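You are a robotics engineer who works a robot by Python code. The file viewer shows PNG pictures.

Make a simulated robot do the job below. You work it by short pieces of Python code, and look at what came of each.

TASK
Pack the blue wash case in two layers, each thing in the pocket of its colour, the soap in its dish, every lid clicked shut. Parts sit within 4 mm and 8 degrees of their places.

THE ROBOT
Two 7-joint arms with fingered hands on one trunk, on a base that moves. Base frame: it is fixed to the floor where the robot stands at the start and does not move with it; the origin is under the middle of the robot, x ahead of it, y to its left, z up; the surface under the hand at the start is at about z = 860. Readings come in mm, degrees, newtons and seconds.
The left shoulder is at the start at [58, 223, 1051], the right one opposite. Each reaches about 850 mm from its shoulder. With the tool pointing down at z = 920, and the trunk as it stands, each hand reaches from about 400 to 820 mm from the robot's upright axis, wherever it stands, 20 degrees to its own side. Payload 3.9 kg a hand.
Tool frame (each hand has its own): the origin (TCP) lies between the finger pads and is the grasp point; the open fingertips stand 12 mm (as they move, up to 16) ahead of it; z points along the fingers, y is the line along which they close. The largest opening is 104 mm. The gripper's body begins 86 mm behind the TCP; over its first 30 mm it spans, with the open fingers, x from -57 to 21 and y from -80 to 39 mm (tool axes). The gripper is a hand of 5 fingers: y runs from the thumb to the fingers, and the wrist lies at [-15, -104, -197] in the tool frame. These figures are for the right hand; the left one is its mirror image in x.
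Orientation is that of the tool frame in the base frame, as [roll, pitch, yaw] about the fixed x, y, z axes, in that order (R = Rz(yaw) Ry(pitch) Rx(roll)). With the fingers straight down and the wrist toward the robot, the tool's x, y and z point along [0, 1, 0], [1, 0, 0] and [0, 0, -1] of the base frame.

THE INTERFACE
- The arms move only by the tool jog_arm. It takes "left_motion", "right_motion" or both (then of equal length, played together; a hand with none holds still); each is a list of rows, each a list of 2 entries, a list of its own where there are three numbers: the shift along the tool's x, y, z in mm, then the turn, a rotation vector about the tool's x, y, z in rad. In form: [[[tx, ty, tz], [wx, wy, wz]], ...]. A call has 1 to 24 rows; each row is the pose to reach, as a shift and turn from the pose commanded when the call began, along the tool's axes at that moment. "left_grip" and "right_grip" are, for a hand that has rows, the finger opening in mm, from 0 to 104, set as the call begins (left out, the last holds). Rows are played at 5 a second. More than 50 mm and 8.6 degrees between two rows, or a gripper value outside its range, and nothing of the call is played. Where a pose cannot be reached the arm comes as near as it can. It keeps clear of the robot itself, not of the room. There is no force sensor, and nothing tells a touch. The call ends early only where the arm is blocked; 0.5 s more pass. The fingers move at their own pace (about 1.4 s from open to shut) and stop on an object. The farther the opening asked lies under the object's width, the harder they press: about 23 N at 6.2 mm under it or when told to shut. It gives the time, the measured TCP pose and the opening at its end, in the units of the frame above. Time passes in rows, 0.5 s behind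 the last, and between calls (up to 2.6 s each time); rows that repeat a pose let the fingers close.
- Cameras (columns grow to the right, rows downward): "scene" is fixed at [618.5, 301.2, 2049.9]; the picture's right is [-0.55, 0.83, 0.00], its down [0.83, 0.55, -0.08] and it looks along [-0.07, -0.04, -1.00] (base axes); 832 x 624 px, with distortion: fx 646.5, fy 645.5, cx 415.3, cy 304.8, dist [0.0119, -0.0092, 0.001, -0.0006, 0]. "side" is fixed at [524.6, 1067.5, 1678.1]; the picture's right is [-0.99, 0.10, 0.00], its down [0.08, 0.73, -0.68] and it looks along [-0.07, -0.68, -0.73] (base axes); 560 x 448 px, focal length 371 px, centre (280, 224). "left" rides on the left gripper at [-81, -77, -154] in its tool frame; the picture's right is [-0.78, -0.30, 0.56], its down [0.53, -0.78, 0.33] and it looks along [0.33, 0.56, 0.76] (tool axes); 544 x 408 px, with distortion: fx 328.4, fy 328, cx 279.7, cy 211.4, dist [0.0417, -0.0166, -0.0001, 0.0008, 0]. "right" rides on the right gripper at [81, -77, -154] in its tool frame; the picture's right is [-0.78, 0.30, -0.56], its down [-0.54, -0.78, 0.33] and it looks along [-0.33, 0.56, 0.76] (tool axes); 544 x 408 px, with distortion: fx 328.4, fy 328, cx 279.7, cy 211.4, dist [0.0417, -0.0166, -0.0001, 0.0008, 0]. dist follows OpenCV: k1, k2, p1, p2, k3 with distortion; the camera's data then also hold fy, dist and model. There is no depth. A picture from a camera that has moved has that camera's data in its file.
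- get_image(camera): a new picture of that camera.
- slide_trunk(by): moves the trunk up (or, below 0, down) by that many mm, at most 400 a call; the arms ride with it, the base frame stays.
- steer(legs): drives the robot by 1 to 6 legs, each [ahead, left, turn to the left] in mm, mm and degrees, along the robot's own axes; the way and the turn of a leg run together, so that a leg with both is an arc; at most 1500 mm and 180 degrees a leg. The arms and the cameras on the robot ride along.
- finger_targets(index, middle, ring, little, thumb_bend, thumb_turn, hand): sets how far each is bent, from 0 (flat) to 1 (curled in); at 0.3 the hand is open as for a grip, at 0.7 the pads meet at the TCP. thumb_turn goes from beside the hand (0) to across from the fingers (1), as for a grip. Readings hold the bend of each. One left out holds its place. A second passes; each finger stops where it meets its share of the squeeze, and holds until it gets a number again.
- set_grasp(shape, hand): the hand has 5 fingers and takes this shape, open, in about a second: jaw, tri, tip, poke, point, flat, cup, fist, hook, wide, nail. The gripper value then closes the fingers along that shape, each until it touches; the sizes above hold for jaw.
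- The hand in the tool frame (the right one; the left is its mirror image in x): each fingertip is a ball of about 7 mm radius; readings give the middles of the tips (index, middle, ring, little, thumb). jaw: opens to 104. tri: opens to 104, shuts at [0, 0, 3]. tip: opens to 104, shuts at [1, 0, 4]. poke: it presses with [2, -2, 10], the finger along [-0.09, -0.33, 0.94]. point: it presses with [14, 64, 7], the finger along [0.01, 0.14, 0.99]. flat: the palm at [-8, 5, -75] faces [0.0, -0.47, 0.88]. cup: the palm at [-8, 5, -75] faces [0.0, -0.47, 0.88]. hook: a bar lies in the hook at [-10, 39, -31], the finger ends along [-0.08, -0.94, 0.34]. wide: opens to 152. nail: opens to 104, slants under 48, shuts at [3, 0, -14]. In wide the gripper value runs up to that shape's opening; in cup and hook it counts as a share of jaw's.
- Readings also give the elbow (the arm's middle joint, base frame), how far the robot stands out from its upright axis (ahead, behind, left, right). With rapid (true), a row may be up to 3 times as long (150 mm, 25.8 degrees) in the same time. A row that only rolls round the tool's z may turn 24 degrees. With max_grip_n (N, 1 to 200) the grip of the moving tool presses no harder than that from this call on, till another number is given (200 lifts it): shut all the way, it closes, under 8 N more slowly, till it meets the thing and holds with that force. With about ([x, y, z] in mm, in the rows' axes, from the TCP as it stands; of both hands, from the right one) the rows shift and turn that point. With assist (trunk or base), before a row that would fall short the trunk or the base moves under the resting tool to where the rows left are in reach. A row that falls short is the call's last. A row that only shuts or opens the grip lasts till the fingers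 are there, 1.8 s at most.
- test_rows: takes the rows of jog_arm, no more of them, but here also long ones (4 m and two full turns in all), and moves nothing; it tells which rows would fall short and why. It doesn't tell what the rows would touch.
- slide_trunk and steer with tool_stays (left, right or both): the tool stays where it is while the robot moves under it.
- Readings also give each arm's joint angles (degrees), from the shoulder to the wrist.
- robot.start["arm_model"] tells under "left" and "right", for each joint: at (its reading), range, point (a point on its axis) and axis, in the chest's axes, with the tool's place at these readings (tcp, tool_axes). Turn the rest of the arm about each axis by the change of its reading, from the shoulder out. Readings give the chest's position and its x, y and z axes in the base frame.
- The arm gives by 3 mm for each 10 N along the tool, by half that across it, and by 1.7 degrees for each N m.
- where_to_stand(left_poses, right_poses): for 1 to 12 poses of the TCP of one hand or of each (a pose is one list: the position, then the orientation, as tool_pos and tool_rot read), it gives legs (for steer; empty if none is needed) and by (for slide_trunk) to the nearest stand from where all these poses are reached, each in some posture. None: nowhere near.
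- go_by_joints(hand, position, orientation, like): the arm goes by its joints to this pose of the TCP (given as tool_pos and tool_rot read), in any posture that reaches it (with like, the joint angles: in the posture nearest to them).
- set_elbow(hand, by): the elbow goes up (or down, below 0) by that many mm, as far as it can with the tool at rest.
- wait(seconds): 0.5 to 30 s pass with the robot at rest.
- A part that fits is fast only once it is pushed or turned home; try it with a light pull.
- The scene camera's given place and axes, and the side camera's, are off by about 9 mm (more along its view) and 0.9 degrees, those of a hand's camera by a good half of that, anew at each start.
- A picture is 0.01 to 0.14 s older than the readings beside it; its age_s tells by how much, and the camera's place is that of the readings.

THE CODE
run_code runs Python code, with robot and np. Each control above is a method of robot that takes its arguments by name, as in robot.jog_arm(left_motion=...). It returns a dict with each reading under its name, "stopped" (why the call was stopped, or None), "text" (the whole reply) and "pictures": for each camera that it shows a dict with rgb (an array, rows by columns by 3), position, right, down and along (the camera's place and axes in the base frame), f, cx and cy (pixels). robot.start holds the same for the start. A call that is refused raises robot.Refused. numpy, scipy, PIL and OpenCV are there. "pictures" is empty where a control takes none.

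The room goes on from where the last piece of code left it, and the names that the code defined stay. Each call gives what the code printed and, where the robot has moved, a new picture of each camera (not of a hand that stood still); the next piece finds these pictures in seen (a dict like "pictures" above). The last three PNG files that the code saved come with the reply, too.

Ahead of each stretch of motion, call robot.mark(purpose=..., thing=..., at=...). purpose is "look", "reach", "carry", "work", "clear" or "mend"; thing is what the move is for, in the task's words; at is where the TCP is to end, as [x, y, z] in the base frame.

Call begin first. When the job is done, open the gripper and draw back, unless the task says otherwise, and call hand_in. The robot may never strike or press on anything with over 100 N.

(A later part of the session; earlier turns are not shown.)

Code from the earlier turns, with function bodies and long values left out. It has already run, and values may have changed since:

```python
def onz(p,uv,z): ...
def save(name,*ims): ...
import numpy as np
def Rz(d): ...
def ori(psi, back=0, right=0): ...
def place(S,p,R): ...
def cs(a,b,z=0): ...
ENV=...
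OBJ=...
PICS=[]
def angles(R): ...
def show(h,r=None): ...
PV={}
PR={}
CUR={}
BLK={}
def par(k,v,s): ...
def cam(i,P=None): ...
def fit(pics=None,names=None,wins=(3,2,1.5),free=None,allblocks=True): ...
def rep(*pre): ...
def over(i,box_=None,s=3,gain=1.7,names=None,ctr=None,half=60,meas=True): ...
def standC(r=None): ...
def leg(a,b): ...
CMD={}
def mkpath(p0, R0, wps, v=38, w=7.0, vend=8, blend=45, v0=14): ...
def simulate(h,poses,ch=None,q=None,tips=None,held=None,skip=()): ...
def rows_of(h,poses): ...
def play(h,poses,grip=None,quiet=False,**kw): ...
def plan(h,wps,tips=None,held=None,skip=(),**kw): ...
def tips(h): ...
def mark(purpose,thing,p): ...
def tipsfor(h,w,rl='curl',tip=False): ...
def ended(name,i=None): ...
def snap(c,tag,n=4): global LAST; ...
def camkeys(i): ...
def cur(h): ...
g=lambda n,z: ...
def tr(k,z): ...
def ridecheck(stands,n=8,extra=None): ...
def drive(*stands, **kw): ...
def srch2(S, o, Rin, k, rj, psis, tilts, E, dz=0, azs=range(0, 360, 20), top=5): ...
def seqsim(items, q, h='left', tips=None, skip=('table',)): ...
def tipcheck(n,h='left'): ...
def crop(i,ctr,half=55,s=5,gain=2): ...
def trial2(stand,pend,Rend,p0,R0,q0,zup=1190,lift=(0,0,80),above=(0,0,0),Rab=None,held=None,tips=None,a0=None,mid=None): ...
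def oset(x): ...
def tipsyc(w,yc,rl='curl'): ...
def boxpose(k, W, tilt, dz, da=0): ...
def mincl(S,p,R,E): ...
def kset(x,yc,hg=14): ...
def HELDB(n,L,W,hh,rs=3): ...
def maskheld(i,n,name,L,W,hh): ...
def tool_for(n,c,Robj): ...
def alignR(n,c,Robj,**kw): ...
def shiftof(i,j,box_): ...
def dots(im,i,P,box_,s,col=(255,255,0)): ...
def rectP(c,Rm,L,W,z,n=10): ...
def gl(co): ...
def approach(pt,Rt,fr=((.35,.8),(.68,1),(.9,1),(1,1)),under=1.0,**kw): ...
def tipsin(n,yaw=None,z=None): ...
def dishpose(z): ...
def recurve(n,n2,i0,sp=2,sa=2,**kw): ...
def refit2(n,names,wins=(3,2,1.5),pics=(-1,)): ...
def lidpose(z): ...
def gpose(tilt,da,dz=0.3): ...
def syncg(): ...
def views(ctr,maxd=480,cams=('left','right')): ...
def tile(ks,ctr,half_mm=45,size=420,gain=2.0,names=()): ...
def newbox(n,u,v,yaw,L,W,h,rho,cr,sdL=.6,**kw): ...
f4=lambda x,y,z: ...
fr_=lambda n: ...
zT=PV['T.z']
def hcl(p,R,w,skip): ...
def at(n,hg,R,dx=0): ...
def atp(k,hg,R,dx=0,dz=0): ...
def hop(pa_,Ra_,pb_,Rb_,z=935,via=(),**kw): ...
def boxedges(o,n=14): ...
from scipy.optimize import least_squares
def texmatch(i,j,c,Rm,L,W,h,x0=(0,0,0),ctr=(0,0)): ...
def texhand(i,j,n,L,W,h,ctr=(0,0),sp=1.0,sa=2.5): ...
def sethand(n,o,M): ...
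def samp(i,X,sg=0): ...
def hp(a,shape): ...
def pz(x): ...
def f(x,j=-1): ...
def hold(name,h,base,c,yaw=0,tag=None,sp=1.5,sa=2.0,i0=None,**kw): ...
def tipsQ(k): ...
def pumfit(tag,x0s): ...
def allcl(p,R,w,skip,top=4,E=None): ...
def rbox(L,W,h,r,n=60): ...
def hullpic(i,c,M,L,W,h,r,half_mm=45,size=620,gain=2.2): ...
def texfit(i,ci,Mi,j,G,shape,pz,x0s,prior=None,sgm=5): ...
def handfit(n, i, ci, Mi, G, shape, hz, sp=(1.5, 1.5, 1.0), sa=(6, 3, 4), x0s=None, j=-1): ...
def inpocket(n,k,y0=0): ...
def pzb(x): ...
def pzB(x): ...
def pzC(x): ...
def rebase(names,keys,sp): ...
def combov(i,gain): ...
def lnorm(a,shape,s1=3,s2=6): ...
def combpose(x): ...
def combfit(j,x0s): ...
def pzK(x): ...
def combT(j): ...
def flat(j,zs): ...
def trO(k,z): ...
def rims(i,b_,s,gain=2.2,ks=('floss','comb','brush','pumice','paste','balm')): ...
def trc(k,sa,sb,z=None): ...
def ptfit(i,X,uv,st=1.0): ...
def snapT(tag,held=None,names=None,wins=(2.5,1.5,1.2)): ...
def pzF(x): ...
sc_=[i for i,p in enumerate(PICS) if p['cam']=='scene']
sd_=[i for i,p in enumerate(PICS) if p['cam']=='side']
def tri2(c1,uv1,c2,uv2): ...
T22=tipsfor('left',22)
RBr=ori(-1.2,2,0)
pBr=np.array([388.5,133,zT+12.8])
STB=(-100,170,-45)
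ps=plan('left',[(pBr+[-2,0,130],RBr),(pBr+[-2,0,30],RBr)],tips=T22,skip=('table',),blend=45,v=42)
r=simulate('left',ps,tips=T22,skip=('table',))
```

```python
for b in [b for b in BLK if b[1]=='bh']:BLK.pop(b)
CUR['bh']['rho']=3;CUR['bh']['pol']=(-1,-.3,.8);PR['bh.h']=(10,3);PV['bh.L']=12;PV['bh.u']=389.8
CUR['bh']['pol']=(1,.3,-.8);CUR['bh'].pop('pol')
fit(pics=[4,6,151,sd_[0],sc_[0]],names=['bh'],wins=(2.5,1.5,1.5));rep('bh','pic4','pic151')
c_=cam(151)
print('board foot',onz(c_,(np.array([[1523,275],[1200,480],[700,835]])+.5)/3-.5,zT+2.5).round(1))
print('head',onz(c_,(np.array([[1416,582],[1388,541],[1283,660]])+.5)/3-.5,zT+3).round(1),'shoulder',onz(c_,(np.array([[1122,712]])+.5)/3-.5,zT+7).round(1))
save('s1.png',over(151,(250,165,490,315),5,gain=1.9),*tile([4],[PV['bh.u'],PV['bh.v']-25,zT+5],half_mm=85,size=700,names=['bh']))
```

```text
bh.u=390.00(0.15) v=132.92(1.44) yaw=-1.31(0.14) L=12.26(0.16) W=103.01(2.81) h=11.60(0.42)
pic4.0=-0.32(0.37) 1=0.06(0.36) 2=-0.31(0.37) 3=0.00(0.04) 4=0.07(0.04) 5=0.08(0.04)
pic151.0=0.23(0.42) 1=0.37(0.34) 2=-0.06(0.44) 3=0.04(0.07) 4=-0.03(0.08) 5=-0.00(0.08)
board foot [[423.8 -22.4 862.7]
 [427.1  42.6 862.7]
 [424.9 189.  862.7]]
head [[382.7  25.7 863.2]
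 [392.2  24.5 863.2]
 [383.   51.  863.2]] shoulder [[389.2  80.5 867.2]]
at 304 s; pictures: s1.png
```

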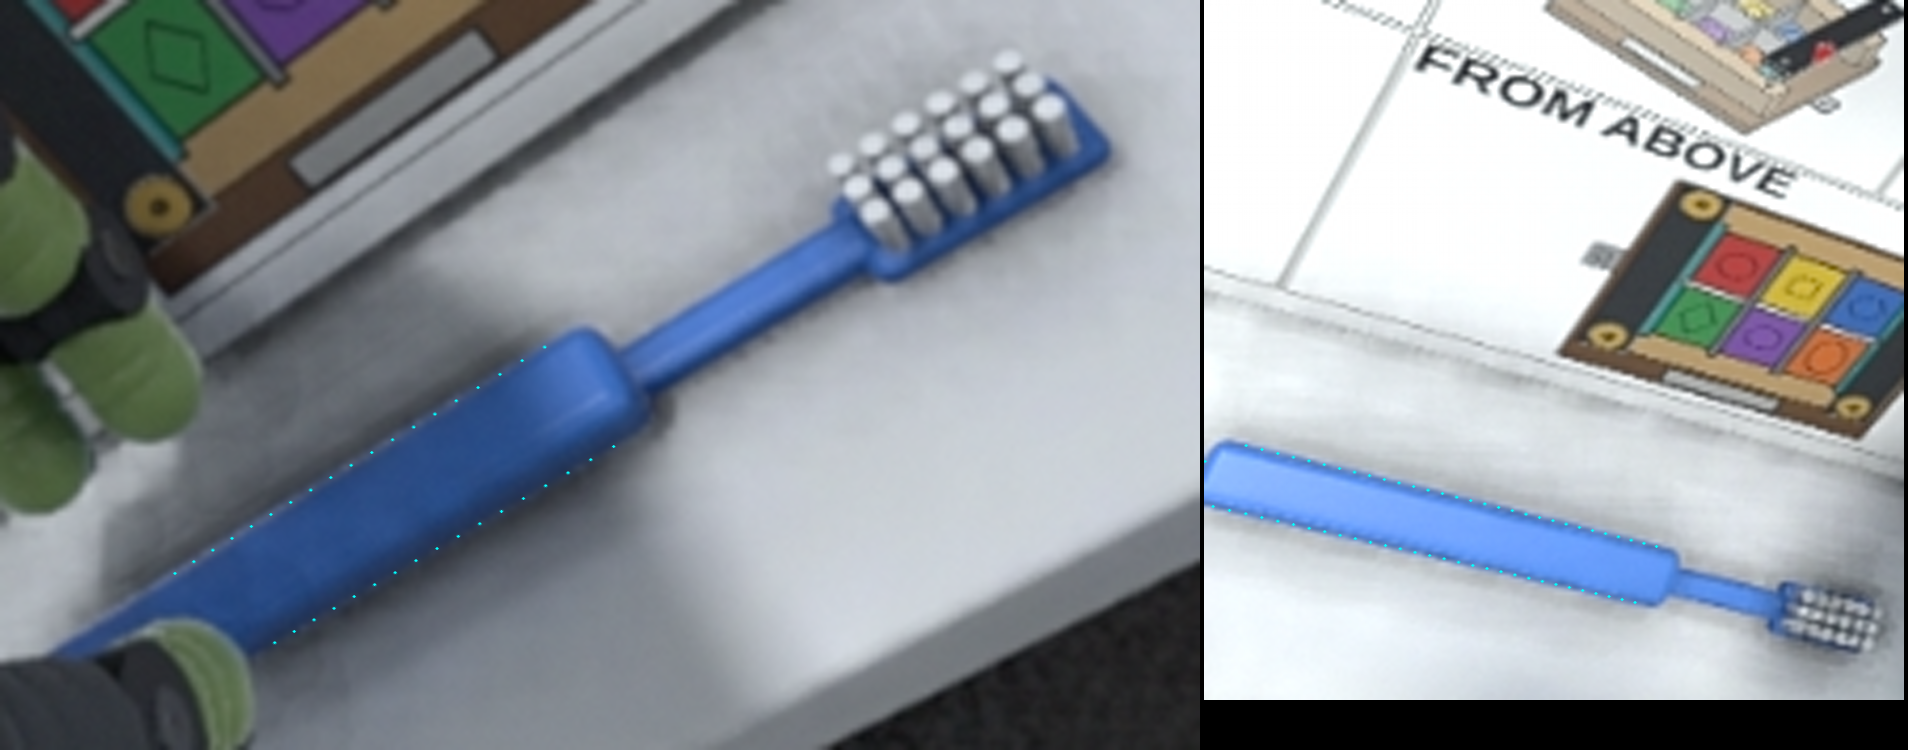

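```python
RBr=ori(PV['bh.yaw'],0.5,0);pBr=np.array([PV['bh.u'],PV['bh.v'],PV['T.z']+13.9])-RBr@[0,-.4,0]
approach(pBr,RBr,fr=((.4,.8),(.75,1),(.93,1),(1,1)),under=0.3)
snap('left','brush_at');fit(pics=[-1],names=['bh'],wins=(3,2,1.5));rep('bh',f'pic{len(PICS)-1}');tipsin('bh');print(cur('left')[0][2]-PV['T.z'])
save('s1.png',over(-1,(200,130,500,350),5,gain=2))
```

```text
d [  2.94  -1.11 -28.29] [ 0.32  1.82 -0.07]
left p [389.5 131.6 872.6] ang [-1.3  0.5  0.1] w 18.3 q [  82   59 -123  123   29  -81  128] elb [ 387.  385. 1225.] clr (140.9, 'board', 23)
   lag [ 0.03 -0.25 -2.09] [-0.18 -0.32 -0.02]
bh.u=390.02(0.15) v=132.94(1.44) yaw=-1.28(0.12) L=12.25(0.16) W=103.00(2.81) h=11.51(0.35)
pic152.0=0.13(0.41) 1=0.25(0.33) 2=-0.10(0.44) 3=0.02(0.07) 4=-0.01(0.08) 5=-0.01(0.08)
tips [[18.4, -9.2, 8.5], [18.0, 8.4, 8.4], [-16.6, -0.9, 9.6]] [-1.34  0.39  0.19]
12.040241229317644
at 305 s; pictures: scene, left, side, s1.png
```

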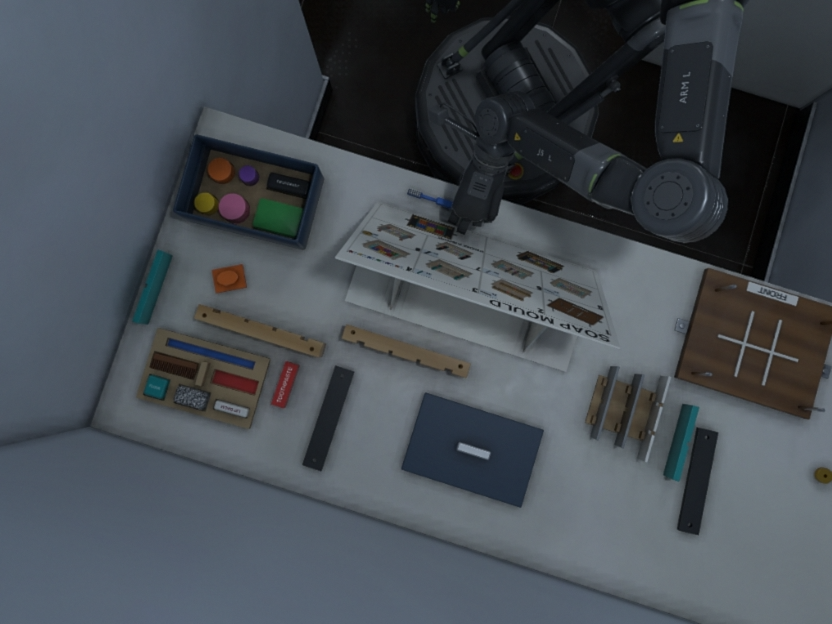

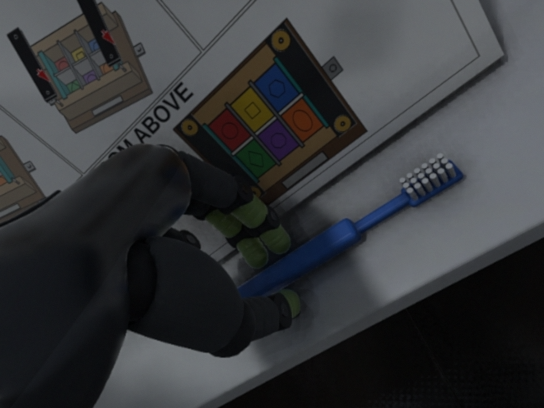

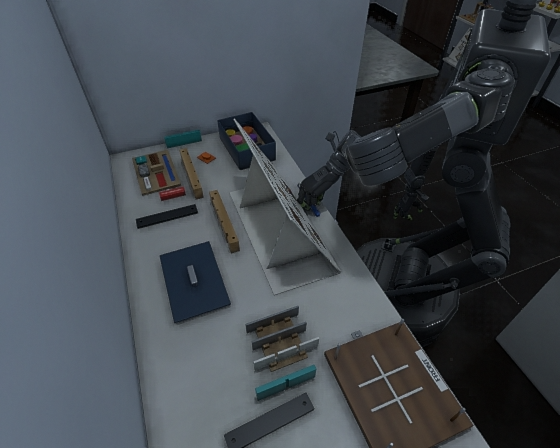

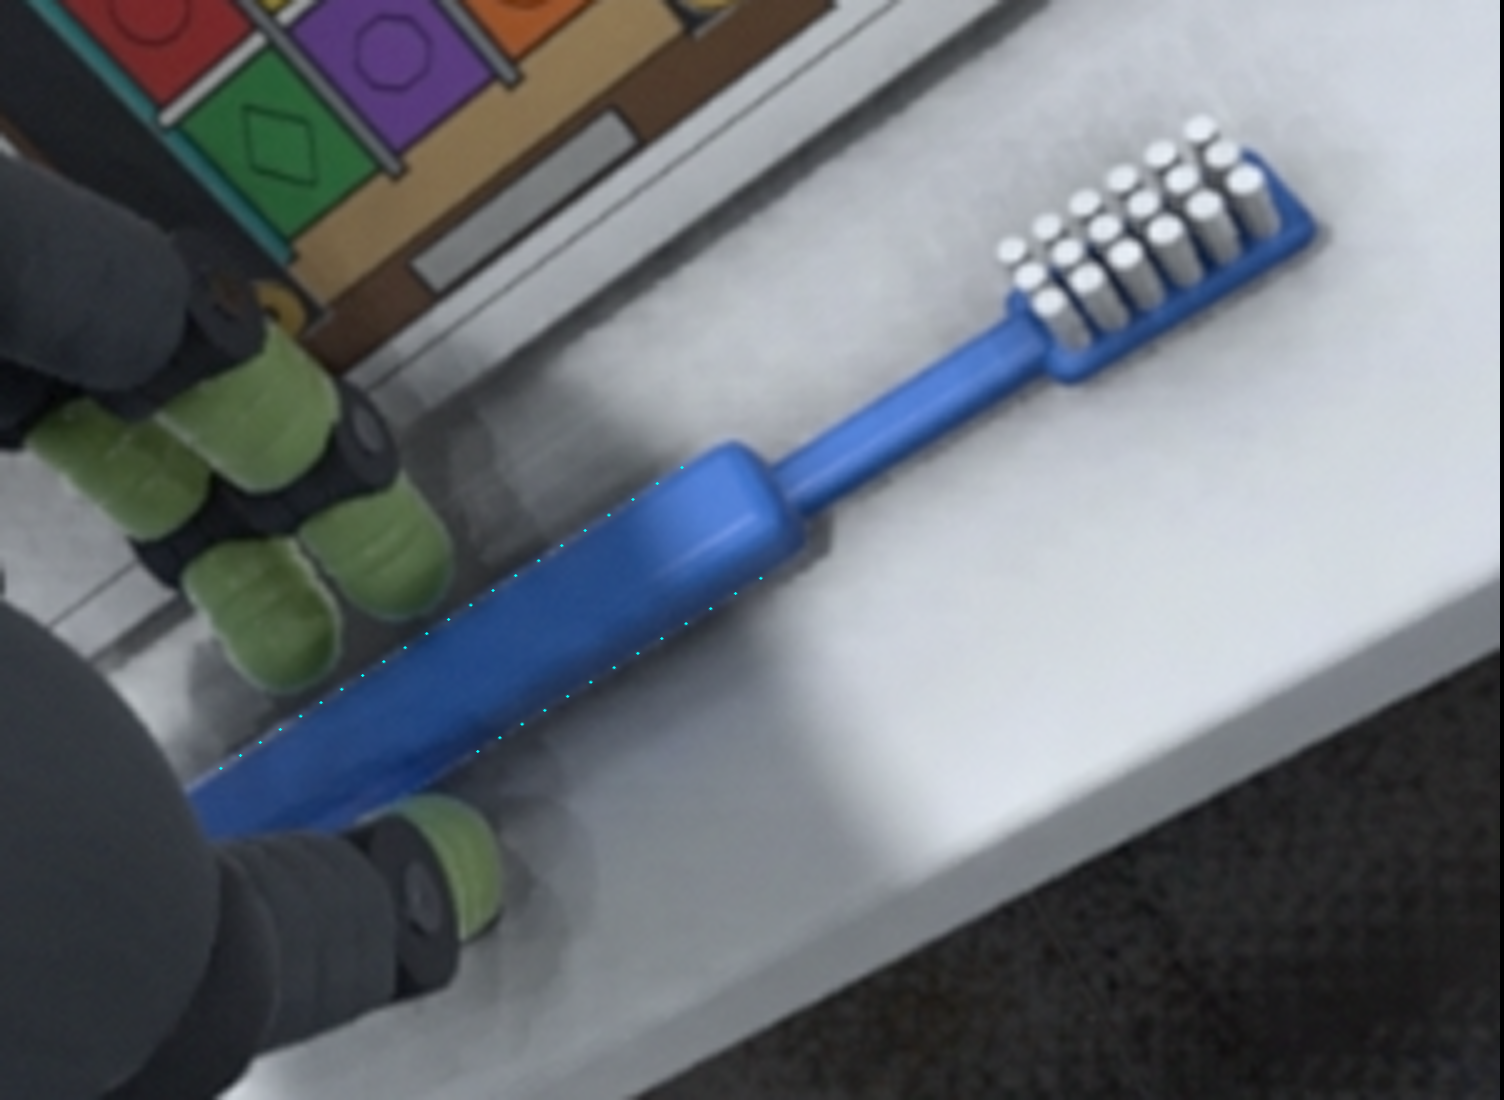

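```python
iA=len(PICS)-1;ended('bh')
Mbr=Rz(PV['bh.yaw']);cbr=np.array([PV['bh.u'],PV['bh.v'],PV['T.z']])+Mbr@[0,-28.2,0]
p,R=CMD['left']
play('left',[(p+[-0.3,0,1.2],R)],quiet=True)
play('left',[CMD['left']],grip=0,max_grip_n=9,quiet=True);tips('left')
snap('left','brush_grip');iG=len(PICS)-1
# camera motion from the board's print
o_=ENV['board'];Gb=np.array([[3-7+3.6,y,z] for y in np.linspace(-150,-75,70) for z in np.linspace(-146,-105,40)]);Xb=o_[1]+Gb*[0,1,1]@o_[3].T
def campose(i,j,X,shape):
    ks=camkeys(j)[6:];A=lnorm(samp(i,X),shape);x0=np.array([PV[k] for k in ks])
    def f(x):
        for k,y in zip(ks,x):PV[k]=y
        return np.r_[(lnorm(samp(j,X),shape)-A)/2,x[:3]/1.,x[3:]/.08]
    r=min((least_squares(f,x0+d,jac='3-point') for d in(0,[0,1,0,0,0,0],[0,-1,0,0,0,0],[1,0,0,0,0,0],[-1,0,0,0,0,0]) for d in[np.array(d,float)]),key=lambda r:r.cost);f(r.x);print('cam',r.x.round(2),(2*np.std(r.fun[:-6])).round(2))
    for k,y in zip(ks,r.x):PR[k]=(y,PR[k][1]*.5)
campose(iA,iG,Xb,(70,40));tipsin('bh');print(cur('left')[0][2]-PV['T.z'])
GH=np.array([[x,y,11.5] for x in np.linspace(-9,9,36) for y in np.linspace(-84,-46,76)])
x=texfit(iA,cbr,Mbr,-1,GH,(36,76),lambda x:(cbr+Mbr@[x[0],x[1],0],Mbr@Rz(x[2])),[[a,0,0] for a in(-2,-1,0,1,2)],prior=lambda x:x/[3,3,.5],sgm=8)
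save('s1.png',over(iA,(220,140,480,330),3.6,gain=2,names=[]),over(-1,(220,140,480,330),3.6,gain=2,names=[]))
```

```text
left bend [0.67, 0.68, 0.97, 0.98, 0.66, 1.0] tips [[-8.7, 10.7, 4.5], [8.4, 9.5, 4.2], [24.8, -6.7, -58.5], [36.1, -7.8, -64.6], [0.2, -13.5, 2.5]] w 8.4
cam [ 0.41 -0.44  1.46 -0.01  0.   -0.05] 0.12
tips [[11.5, -9.8, 8.8], [10.3, 7.3, 9.2], [-12.7, -0.9, 10.7]] [-1.28  0.41  0.13]
13.289066989239018
tex [-1.8  -0.19  0.22] res 0.2
at 307 s; pictures: scene, left, side, s1.png
```

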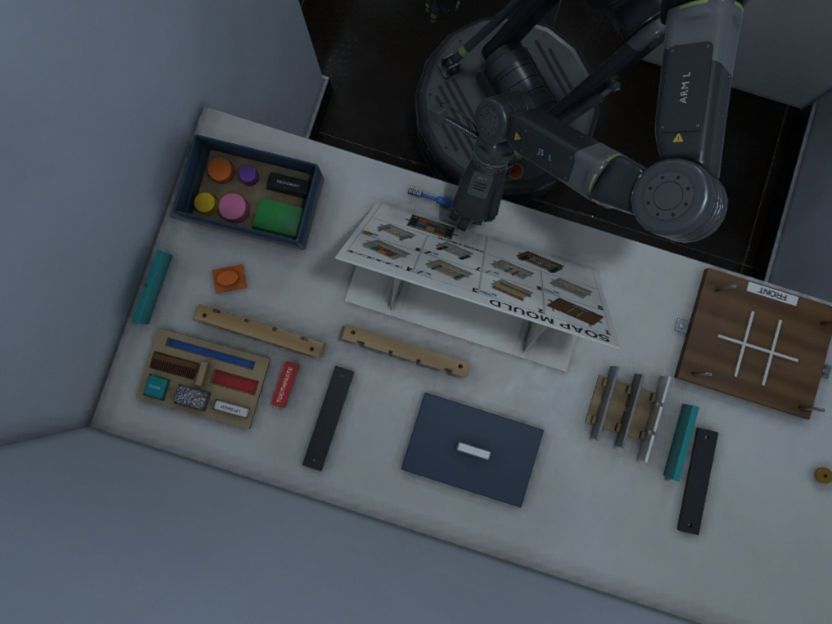

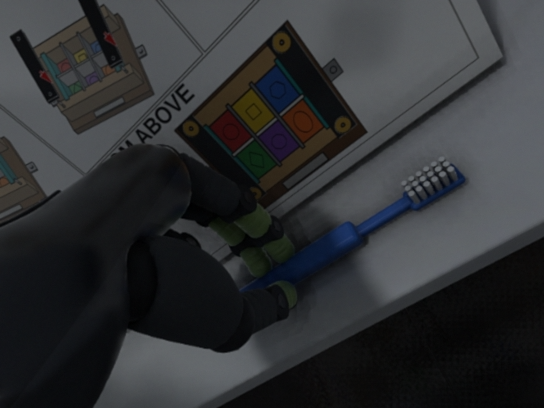

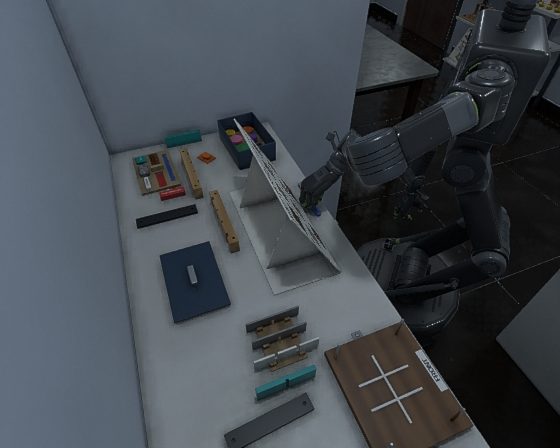

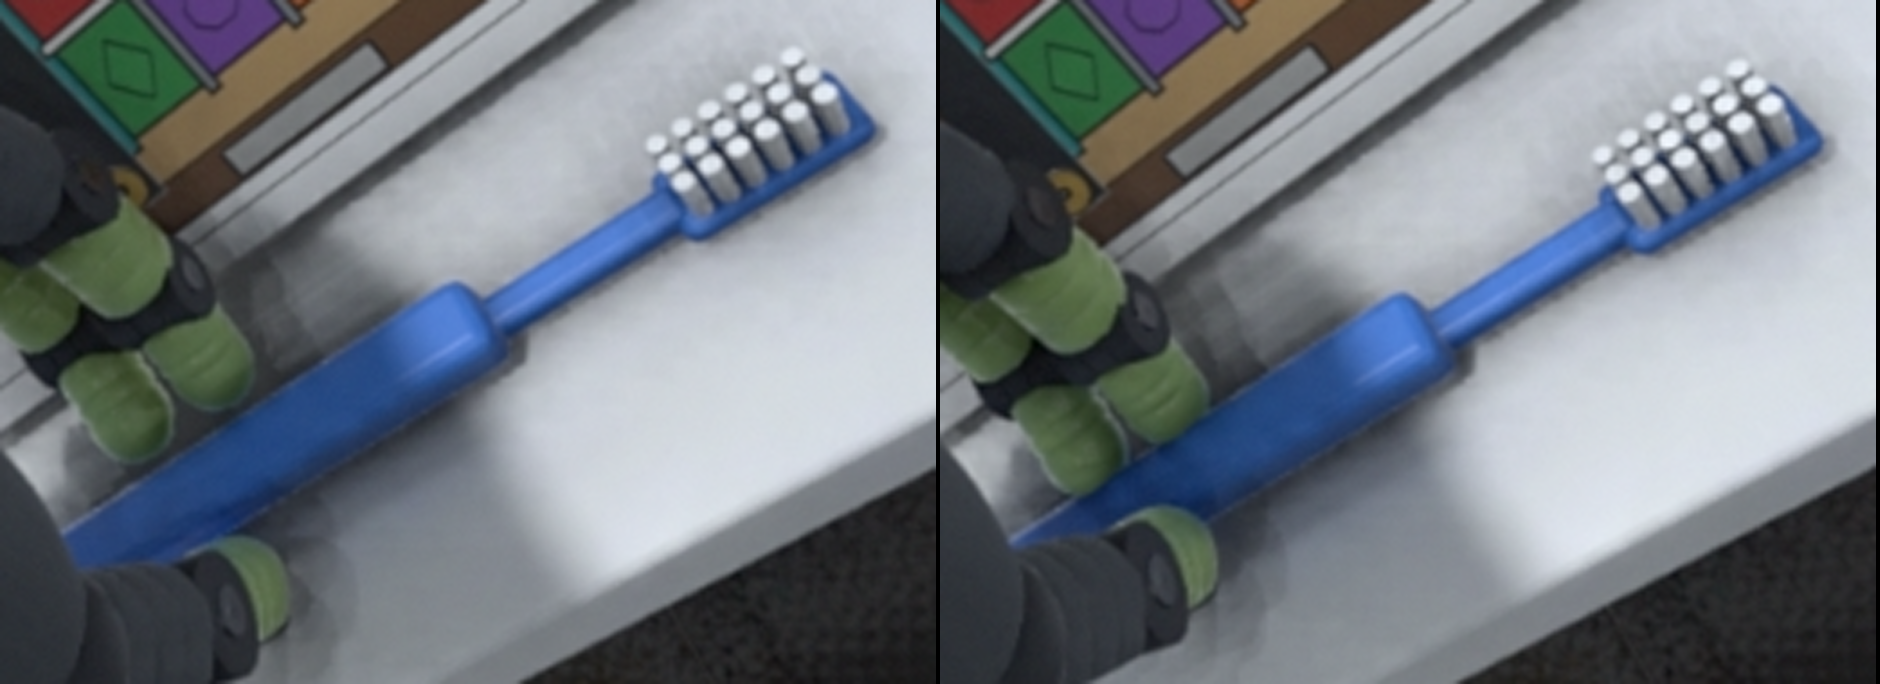

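```python
par('brush.h',11.5,.3);cbr2,Mbr2=cbr+Mbr@[x[0],x[1],0],Mbr@Rz(x[2])
hold('brush','left',CUR['bh'],cbr2,yaw=PV['bh.yaw']+x[2],v=28.2);OBJ.pop('brush',None);tipcheck('brushH')
RoBr=Rz(PV['tr.yaw']);pt,Rt=tool_for('brushH',tr('brush',zT+9),RoBr);print(pt,angles(Rt))
mark('carry','toothbrush',pt)
p,R=CMD['left'];play('left',[(p+[0,0,z],R) for z in(3,9,18)])
snap('left','brush_up');tips('left');campose(iA,len(PICS)-1,Xb,(70,40))
print(shiftof(iG,-1,(398,152,470,212)),shiftof(iG,-1,(325,215,370,255)))
save('s1.png',over(iG,(220,140,480,330),3.6,gain=2,names=[]),over(-1,(220,140,480,330),3.6,gain=2,names=[]))
```

```text
[(np.float64(22.87), [13.4, 18.6, 8.8]), (np.float64(37.71), [12.2, 35.7, 9.2]), (np.float64(29.61), [-10.8, 27.6, 10.7])]
[ 776.51 -196.13  882.47] [1.25 0.41 0.13]
left p [388.9 132.8 892.1] ang [-1.3  0.4  0. ] w 8.4 q [  84   61 -121  126   31  -83  126] elb [ 384.  397. 1233.] clr (145.9, 'board', 23)
   lag [-0.29  0.87 -1.79] [-0.28 -0.22 -0.02]
left bend [0.67, 0.68, 1.0, 1.0, 0.66, 1.0] tips [[-8.7, 10.7, 4.5], [8.9, 10.3, 4.2], [25.0, -5.0, -65.4], [37.1, -7.3, -70.3], [0.2, -13.5, 2.5]] w 8.4
cam [ 0.08  0.85  1.56  0.01  0.01 -0.05] 0.14
(array([-0.08,  0.59], dtype=float32), 0.78) (array([ 0.77, -0.13], dtype=float32), 0.81)
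at 308 s; pictures: scene, left, side, s1.png
```

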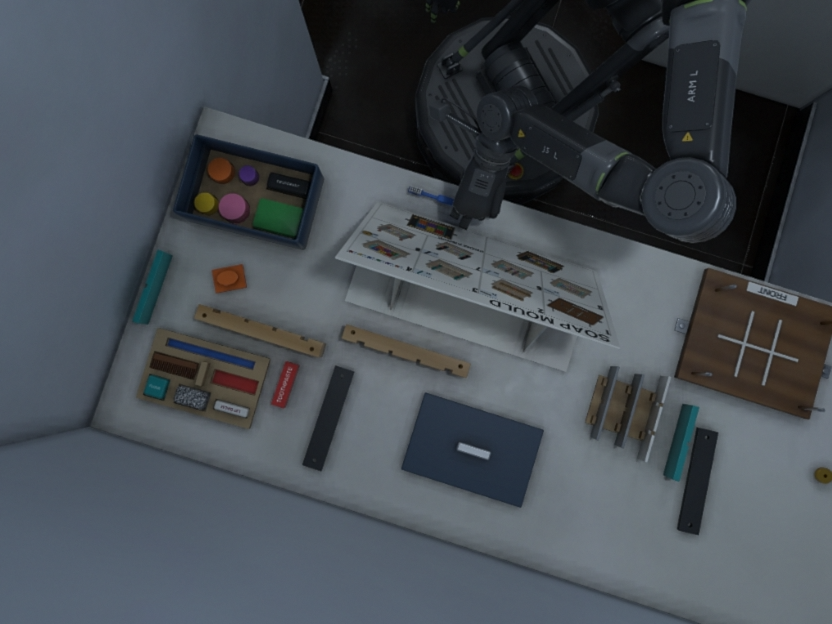

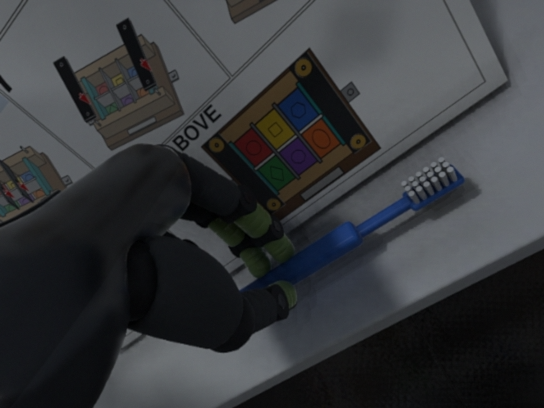

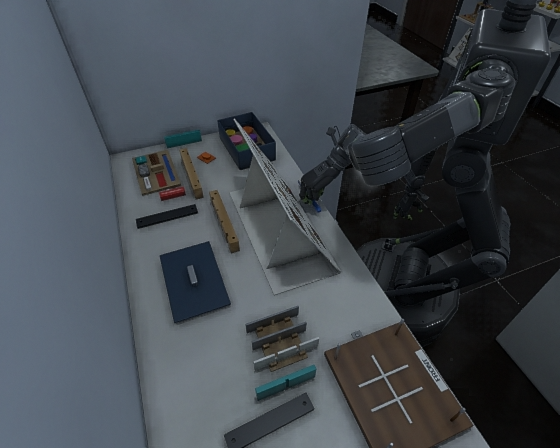

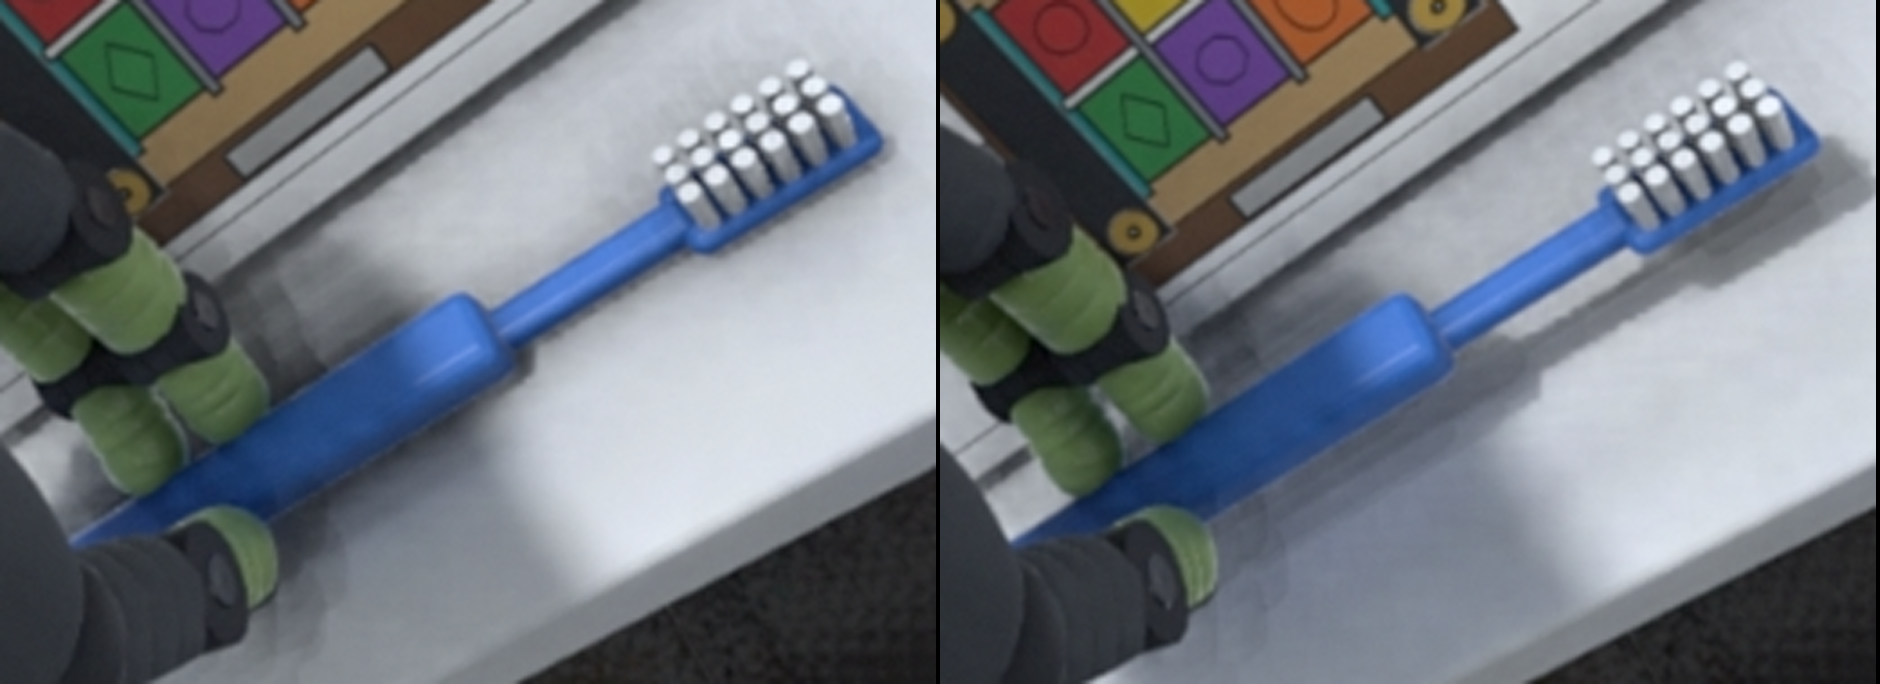

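```python
HBr=HELDB('brushH',12,159,12)
p,R=CMD['left'];paB=np.array([p[0]+112,p[1],1180.])
psU=plan('left',[(p+[0,0,110],R),(paB,R)],held=HBr,skip=('table',),blend=45,v=42);qU=simulate('left',psU)[-1]['q']
rep('clid');print(OBJ['clidh'])
T20=tipsfor('left',20)
def seqfor(stn,verbose=False):
    a0=standC();M=Rz(stn[2]-a0[2]);p1,R1=M@(paB-[a0[0],a0[1],0])+[stn[0],stn[1],0],M@R
    Rb_=ori(1.4,0,0);pb_=tr('brush',zT+23)+[-.7,28,0];Rh=ori(-88.5,0,0);ph=np.array([812,-222.6,zT+31]);Rc_=ori(-86.8,0,0);pc_=cs(-7.5,0,zT+74)
    Rp=ori(-90.7,0,0);pp=np.array([788.8,-78.5,zT+18]);Rq=ori(-176.8,0,0);pq=cs(-8,56,zT+67);Rl=ori(-180.3,0,0);pl=np.array([800.4,273.2,zT+28]);Rm=ori(-176.8,0,0);pm=cs(0,0,zT+79+22)
    items=[mkpath(p1,R1,[(pb_+[0,0,80],Rb_),(pb_,Rb_)]),hop(pb_,Rb_,ph,Rh),hop(ph,Rh,pc_,Rc_,z=990),hop(pc_,Rc_,pp,Rp,z=975),hop(pp,Rp,pq,Rq,z=985),
           hop(pq,Rq,pl,Rl,z=985,via=[(np.array([720,-120,985.]),Rq)]),hop(pl,Rl,pm,Rm,z=995,via=[(np.array([740,-140,995.]),Rm)])]
    out,q=seqsim([(stn,x) for x in items],qU,tips=T20,skip=('table','tray','case','clid','paste','combT','pumiceT','balmT','flossT'))
    return out
for stn in[(215,139,-74),(225,170,-74),(225,120,-68),(200,170,-66)]:
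    print(stn)
    for o in seqfor(stn):print('   ',o)
```

```text
rows 11 ikerr 0.0 margin 11 arm (150.1, 'board', 0) hand (23.7, 'board', 0) held (39.8, 'board', 0) other 336 qend [ 118   69 -103  111   67  -95   81]
clid.u=800.67(0.09) v=273.17(0.08) yaw=-0.25(0.02) L=141.53(0.09) W=221.89(0.11) h=10.11(0.07)
('box', array([800., 276., 879.]), array([ 7.5, 29. , 11. ]), array([[1., 0., 0.],
       [0., 1., 0.],
       [0., 0., 1.]]))
(215, 139, -74)
    (np.float64(0.0), 20, (67.0, 'board'), 9.6, [85, 55, -116, 89, 52, -77, 124])
    (np.float64(0.0), 24, (70.4, 'board'), 13.0, [85, 67, -117, 74, 113, -23, -21])
    (np.float64(0.0), 21, (27.0, 'board'), 25.8, [92, 46, -119, 120, 36, -55, 85])
    (np.float64(0.0), 6, (20.2, 'board'), 9.3, [106, 91, -141, 97, 101, -19, -22])
    (np.float64(0.0), 8, (65.8, 'board'), 10.0, [95, 49, -122, 102, 129, -44, -77])
    (np.float64(0.0), 3, (5.9, 'wallB'), 31.6, [111, 122, -127, 80, 103, -100, -146])
    (np.float64(0.0), 5, (5.7, 'wallB'), 42.7, [95, 44, -117, 90, 134, -53, -79])
(225, 170, -74)
    (np.float64(0.0), 20, (65.1, 'board'), 9.6, [84, 50, -115, 83, 54, -77, 123])
    (np.float64(0.0), 26, (68.8, 'board'), 13.0, [83, 62, -115, 70, 111, -24, -18])
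    (np.float64(0.0), 24, (25.6, 'board'), 25.8, [92, 41, -118, 114, 39, -54, 83])
    (np.float64(0.0), 7, (21.0, 'board'), 9.3, [103, 84, -140, 96, 98, -17, -14])
    (np.float64(0.0), 8, (65.8, 'board'), 10.0, [93, 44, -119, 96, 131, -46, -77])
    (np.float64(0.0), 7, (5.4, 'wallB'), 31.6, [108, 119, -128, 84, 108, -96, -141])
    (np.float64(0.0), 6, (5.3, 'wallB'), 42.7, [95, 38, -118, 83, 138, -54, -81])
(225, 120, -68)
    (np.float64(0.0), 20, (65.3, 'board'), 9.6, [84, 49, -115, 89, 51, -78, 124])
    (np.float64(0.0), 24, (69.0, 'board'), 13.0, [85, 61, -117, 74, 110, -24, -19])
    (np.float64(0.0), 21, (27.9, 'board'), 25.8, [92, 39, -119, 119, 36, -55, 85])
    (np.float64(0.0), 4, (21.3, 'board'), 9.3, [105, 82, -143, 97, 104, -16, -22])
    (np.float64(0.0), 4, (70.9, 'board'), 10.0, [95, 42, -122, 101, 130, -43, -77])
    (np.float64(0.0), 4, (5.8, 'wallB'), 31.6, [112, 116, -131, 81, 105, -98, -145])
    (np.float64(0.0), 5, (5.6, 'wallB'), 42.7, [95, 37, -116, 90, 134, -53, -79])
(200, 170, -66)
    (np.float64(0.0), 21, (55.1, 'board'), 9.6, [82, 38, -112, 71, 56, -74, 115])
    (np.float64(0.0), 32, (46.5, 'board'), 13.0, [76, 48, -100, 53, 115, -34, -31])
    (np.float64(0.0), 31, (14.0, 'board'), 25.8, [90, 35, -114, 106, 44, -49, 73])
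    (np.float64(0.0), 21, (17.3, 'board'), 9.3, [89, 71, -124, 85, 116, -20, -31])
    (np.float64(0.0), 21, (45.1, 'board'), 10.0, [87, 36, -111, 85, 130, -55, -81])
    (np.float64(0.0), 12, (5.9, 'wallB'), 31.6, [93, 97, -127, 74, 123, -87, -148])
    (np.float64(0.0), 9, (5.6, 'wallB'), 42.7, [90, 28, -110, 71, 136, -63, -85])
at 308 s; pictures: none, as the robot has not moved
```

```python
STC=(212,165,-70)
for o in seqfor(STC):print('   ',o)
play('left',psU);snap('left','brush_high');tips('left')
ridecheck([STC],extra=place(HBr,*cur('left')));print(leg(standC(),np.array(STC,float)))
```

```text
(np.float64(0.0), 21, (60.2, 'board'), 9.6, [83, 45, -114, 78, 54, -76, 119])
    (np.float64(0.0), 28, (59.1, 'board'), 13.0, [80, 57, -108, 63, 114, -28, -25])
    (np.float64(0.0), 26, (20.3, 'board'), 25.8, [91, 39, -116, 111, 41, -51, 79])
    (np.float64(0.0), 13, (19.2, 'board'), 9.3, [97, 78, -134, 91, 110, -17, -25])
    (np.float64(0.0), 12, (58.0, 'board'), 10.0, [91, 40, -117, 92, 131, -49, -79])
    (np.float64(0.0), 9, (5.6, 'wallB'), 31.6, [105, 109, -131, 79, 114, -92, -144])
    (np.float64(0.0), 7, (5.4, 'wallB'), 42.7, [93, 34, -115, 78, 138, -57, -84])
left p [ 500.2  135.2 1178.7] ang [-1.3  0.4  0.1] w 9.1 q [ 118   69 -103  112   67  -95   81] elb [ 362.  446. 1320.] clr (182.6, 'chest', 0)
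   lag [-0.91  3.26 -1.3 ] [-0.18 -0.22 -0.02]
left bend [0.68, 0.68, 1.0, 1.0, 0.66, 1.0] tips [[-8.0, 9.8, 4.4], [7.9, 10.1, 3.5], [24.3, -4.1, -65.1], [36.7, -5.5, -70.3], [0.2, -13.5, 2.5]] w 9.1
ride [(40.0, 'board', 228, np.float64(0.25))]
[172.7133553266762, 264.51643932921314, -24.84852328960988]
at 311 s; pictures: scene, left, side
```

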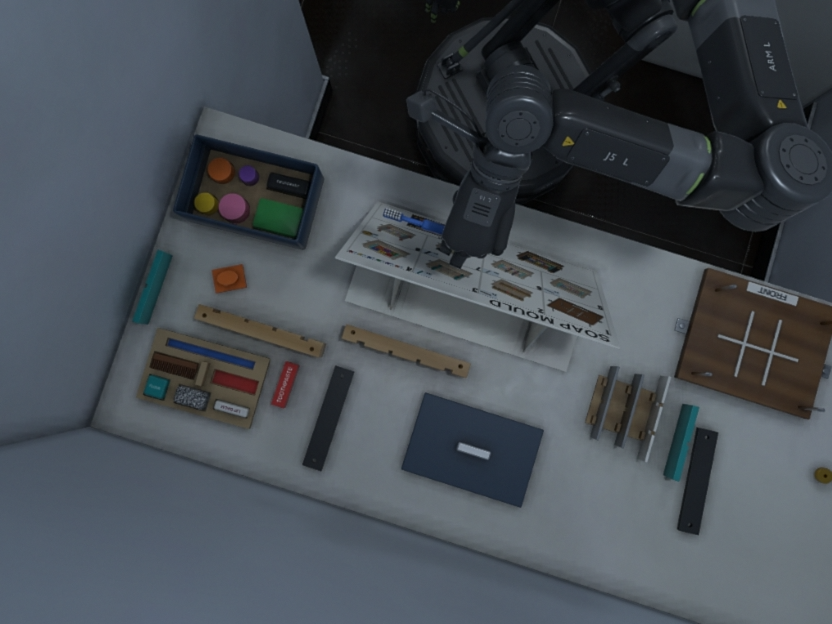

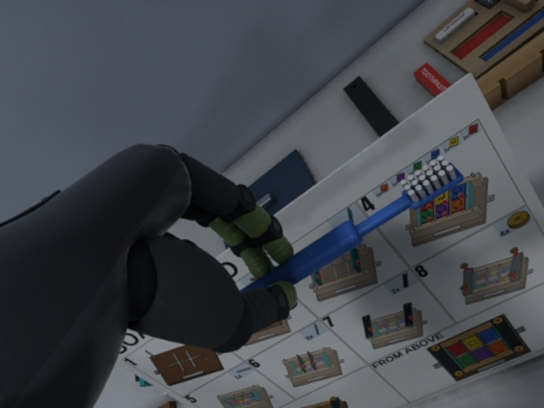

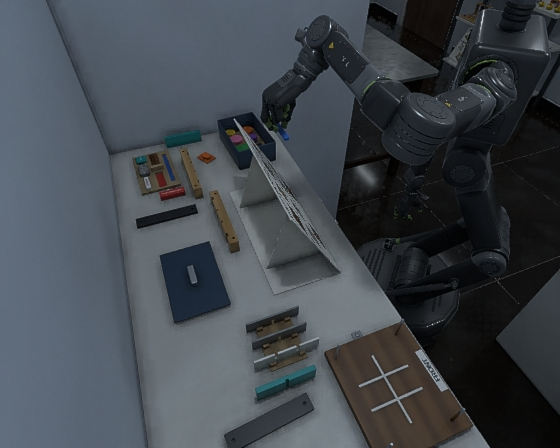

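```python
drive(STC);show('left');print(cur('left')[0],angles(cur('left')[1]));rep(f'pic{len(PICS)-1}')
pt,Rt=tool_for('brushH',tr('brush',zT+9),RoBr)
ps=plan('left',[(pt+[0,0,90],Rt),(pt+[0,0,15],Rt)],held=HBr,skip=('table',),v=42)
r=simulate('left',ps,held=HBr,skip=('table',))
for (p_,R_),x_ in zip(ps,r): print(p_.round(),angles(R_).round(),x_['arm'][:2],x_['hand'],x_['held'],round(x_['m']),x_['q'].round())
print(allcl(pt,Rt,10,('tray ',),4),allcl(pt,Rt,17,('tray ',),3))
```

```text
now [213.7 167.3 -70.1]
left p [ 746.6 -120.  1177.7] ang [-26.3   0.3   0.1] w 9.1 q [ 118   69 -102  112   67  -95   82] elb [ 753.  220. 1324.] clr (104.4, 'board', 2)
[ 745.98 -120.85 1177.8 ] [-26.38   0.17  -0.03]
pic156.0=0.23(0.34) 1=-0.48(0.36) 2=-0.50(0.22) 3=0.02(0.04) 4=-0.20(0.04) 5=-0.09(0.05)
rows 10 ikerr 0.0 margin 21 arm (64.8, 'board', 9) hand (9.1, 'trayh', 9) held (10.9, 'trayh', 9) other 336 qend [  85   45 -114   79   55  -77  119]
[ 748. -126. 1165.] [-25.   0.  -0.] (103.5, 'board') (167.0, 'wallB', 46) (164.8, 'wallR', 24) 21 [ 117.   69. -104.  111.   66.  -94.   83.]
[ 752. -135. 1139.] [-21.   0.   0.] (102.2, 'board') (165.0, 'wallB', 46) (153.0, 'wallR', 24) 22 [ 113.   67. -105.  109.   63.  -93.   88.]
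[ 757. -149. 1101.] [-16.   0.   0.] (100.0, 'board') (157.5, 'wallR', 61) (136.0, 'wallR', 24) 24 [ 109.   64. -108.  106.   61.  -91.   96.]
[ 763. -163. 1062.] [-11.   0.   0.] (97.1, 'board') (134.1, 'wallR', 61) (119.8, 'wallR', 24) 26 [ 104.   60. -109.  101.   59.  -89.  102.]
[ 769. -177. 1024.] [-6.  0.  0.] (93.4, 'board') (111.3, 'wallR', 61) (104.4, 'wallR', 24) 28 [  99.   55. -111.   95.   58.  -87.  108.]
[ 774. -190.  985.] [-1.  0.  0.] (87.4, 'board') (78.0, 'bar1', 45) (79.7, 'bar1', 2) 30 [  95.   51. -112.   89.   58.  -85.  113.]
[ 776. -196.  945.] [1. 0. 0.] (77.2, 'board') (45.4, 'trayh', 8) (42.9, 'trayh', 26) 33 [  90.   48. -112.   84.   57.  -82.  116.]
[ 777. -196.  920.] [1. 0. 0.] (70.7, 'board') (22.1, 'trayh', 8) (19.9, 'trayh', 26) 34 [  87.   47. -113.   81.   56.  -79.  118.]
[ 777. -196.  905.] [1. 0. 0.] (67.0, 'board') (11.9, 'trayh', 8) (11.5, 'trayh', 26) 34 [  86.   46. -113.   80.   55.  -78.  118.]
[ 777. -196.  897.] [1. 0. 0.] (64.8, 'board') (9.1, 'trayh', 8) (10.9, 'trayh', 26) 33 [  85.   45. -114.   79.   55.  -77.  119.]
[(1.7, 'tray', 45), (6.1, 'trayh', 6), (16.0, 'bar1', 42), (29.2, 'combT', 7)] [(1.7, 'tray', 45), (6.2, 'trayh', 6), (13.1, 'bar1', 42)]
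at 313 s; pictures: scene, right, left, side
```

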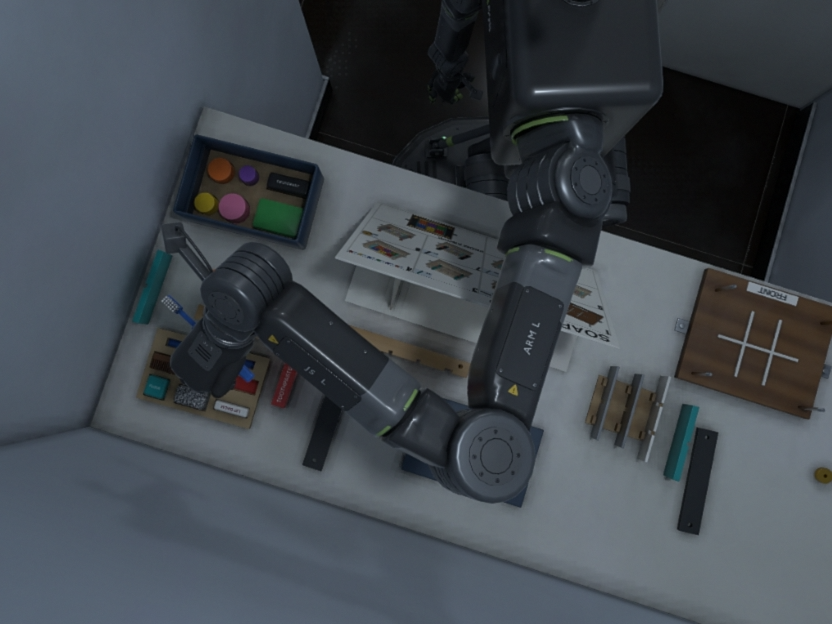

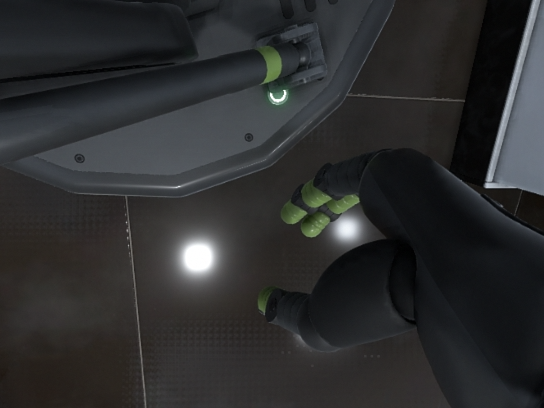

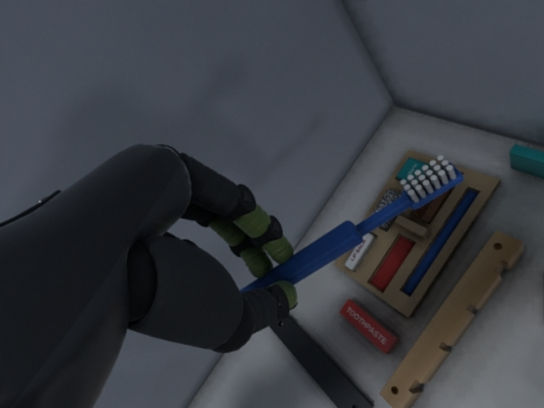

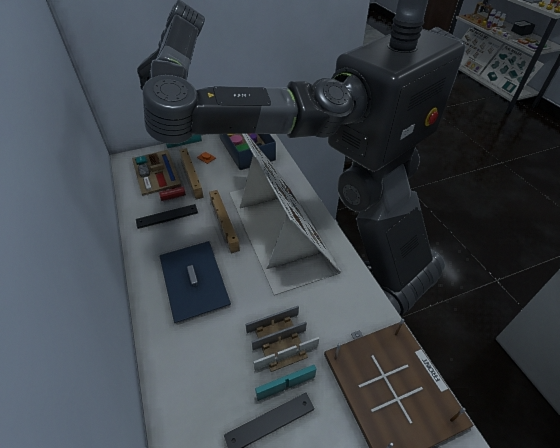

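```python
def trp(a,b,z): return np.array([PV['tr.u'],PV['tr.v'],PV['T.z']+z])+Rz(PV['tr.yaw'])@[a,b,0]
Mt=Rz(PV['tr.yaw'])
save('s1.png',*[hullpic(i,trp(-8,0,7),Mt,45,12,26.6,2,38,620,gain=2.2) for i in(130,141,146)])
save('s2.png',*[hullpic(i,trp(-8,0,7),Mt,45,12,26.6,2,38,620,gain=2.2) for i in(147,149,156)])
```

```text
at 313 s; pictures: s1.png, s2.png
```

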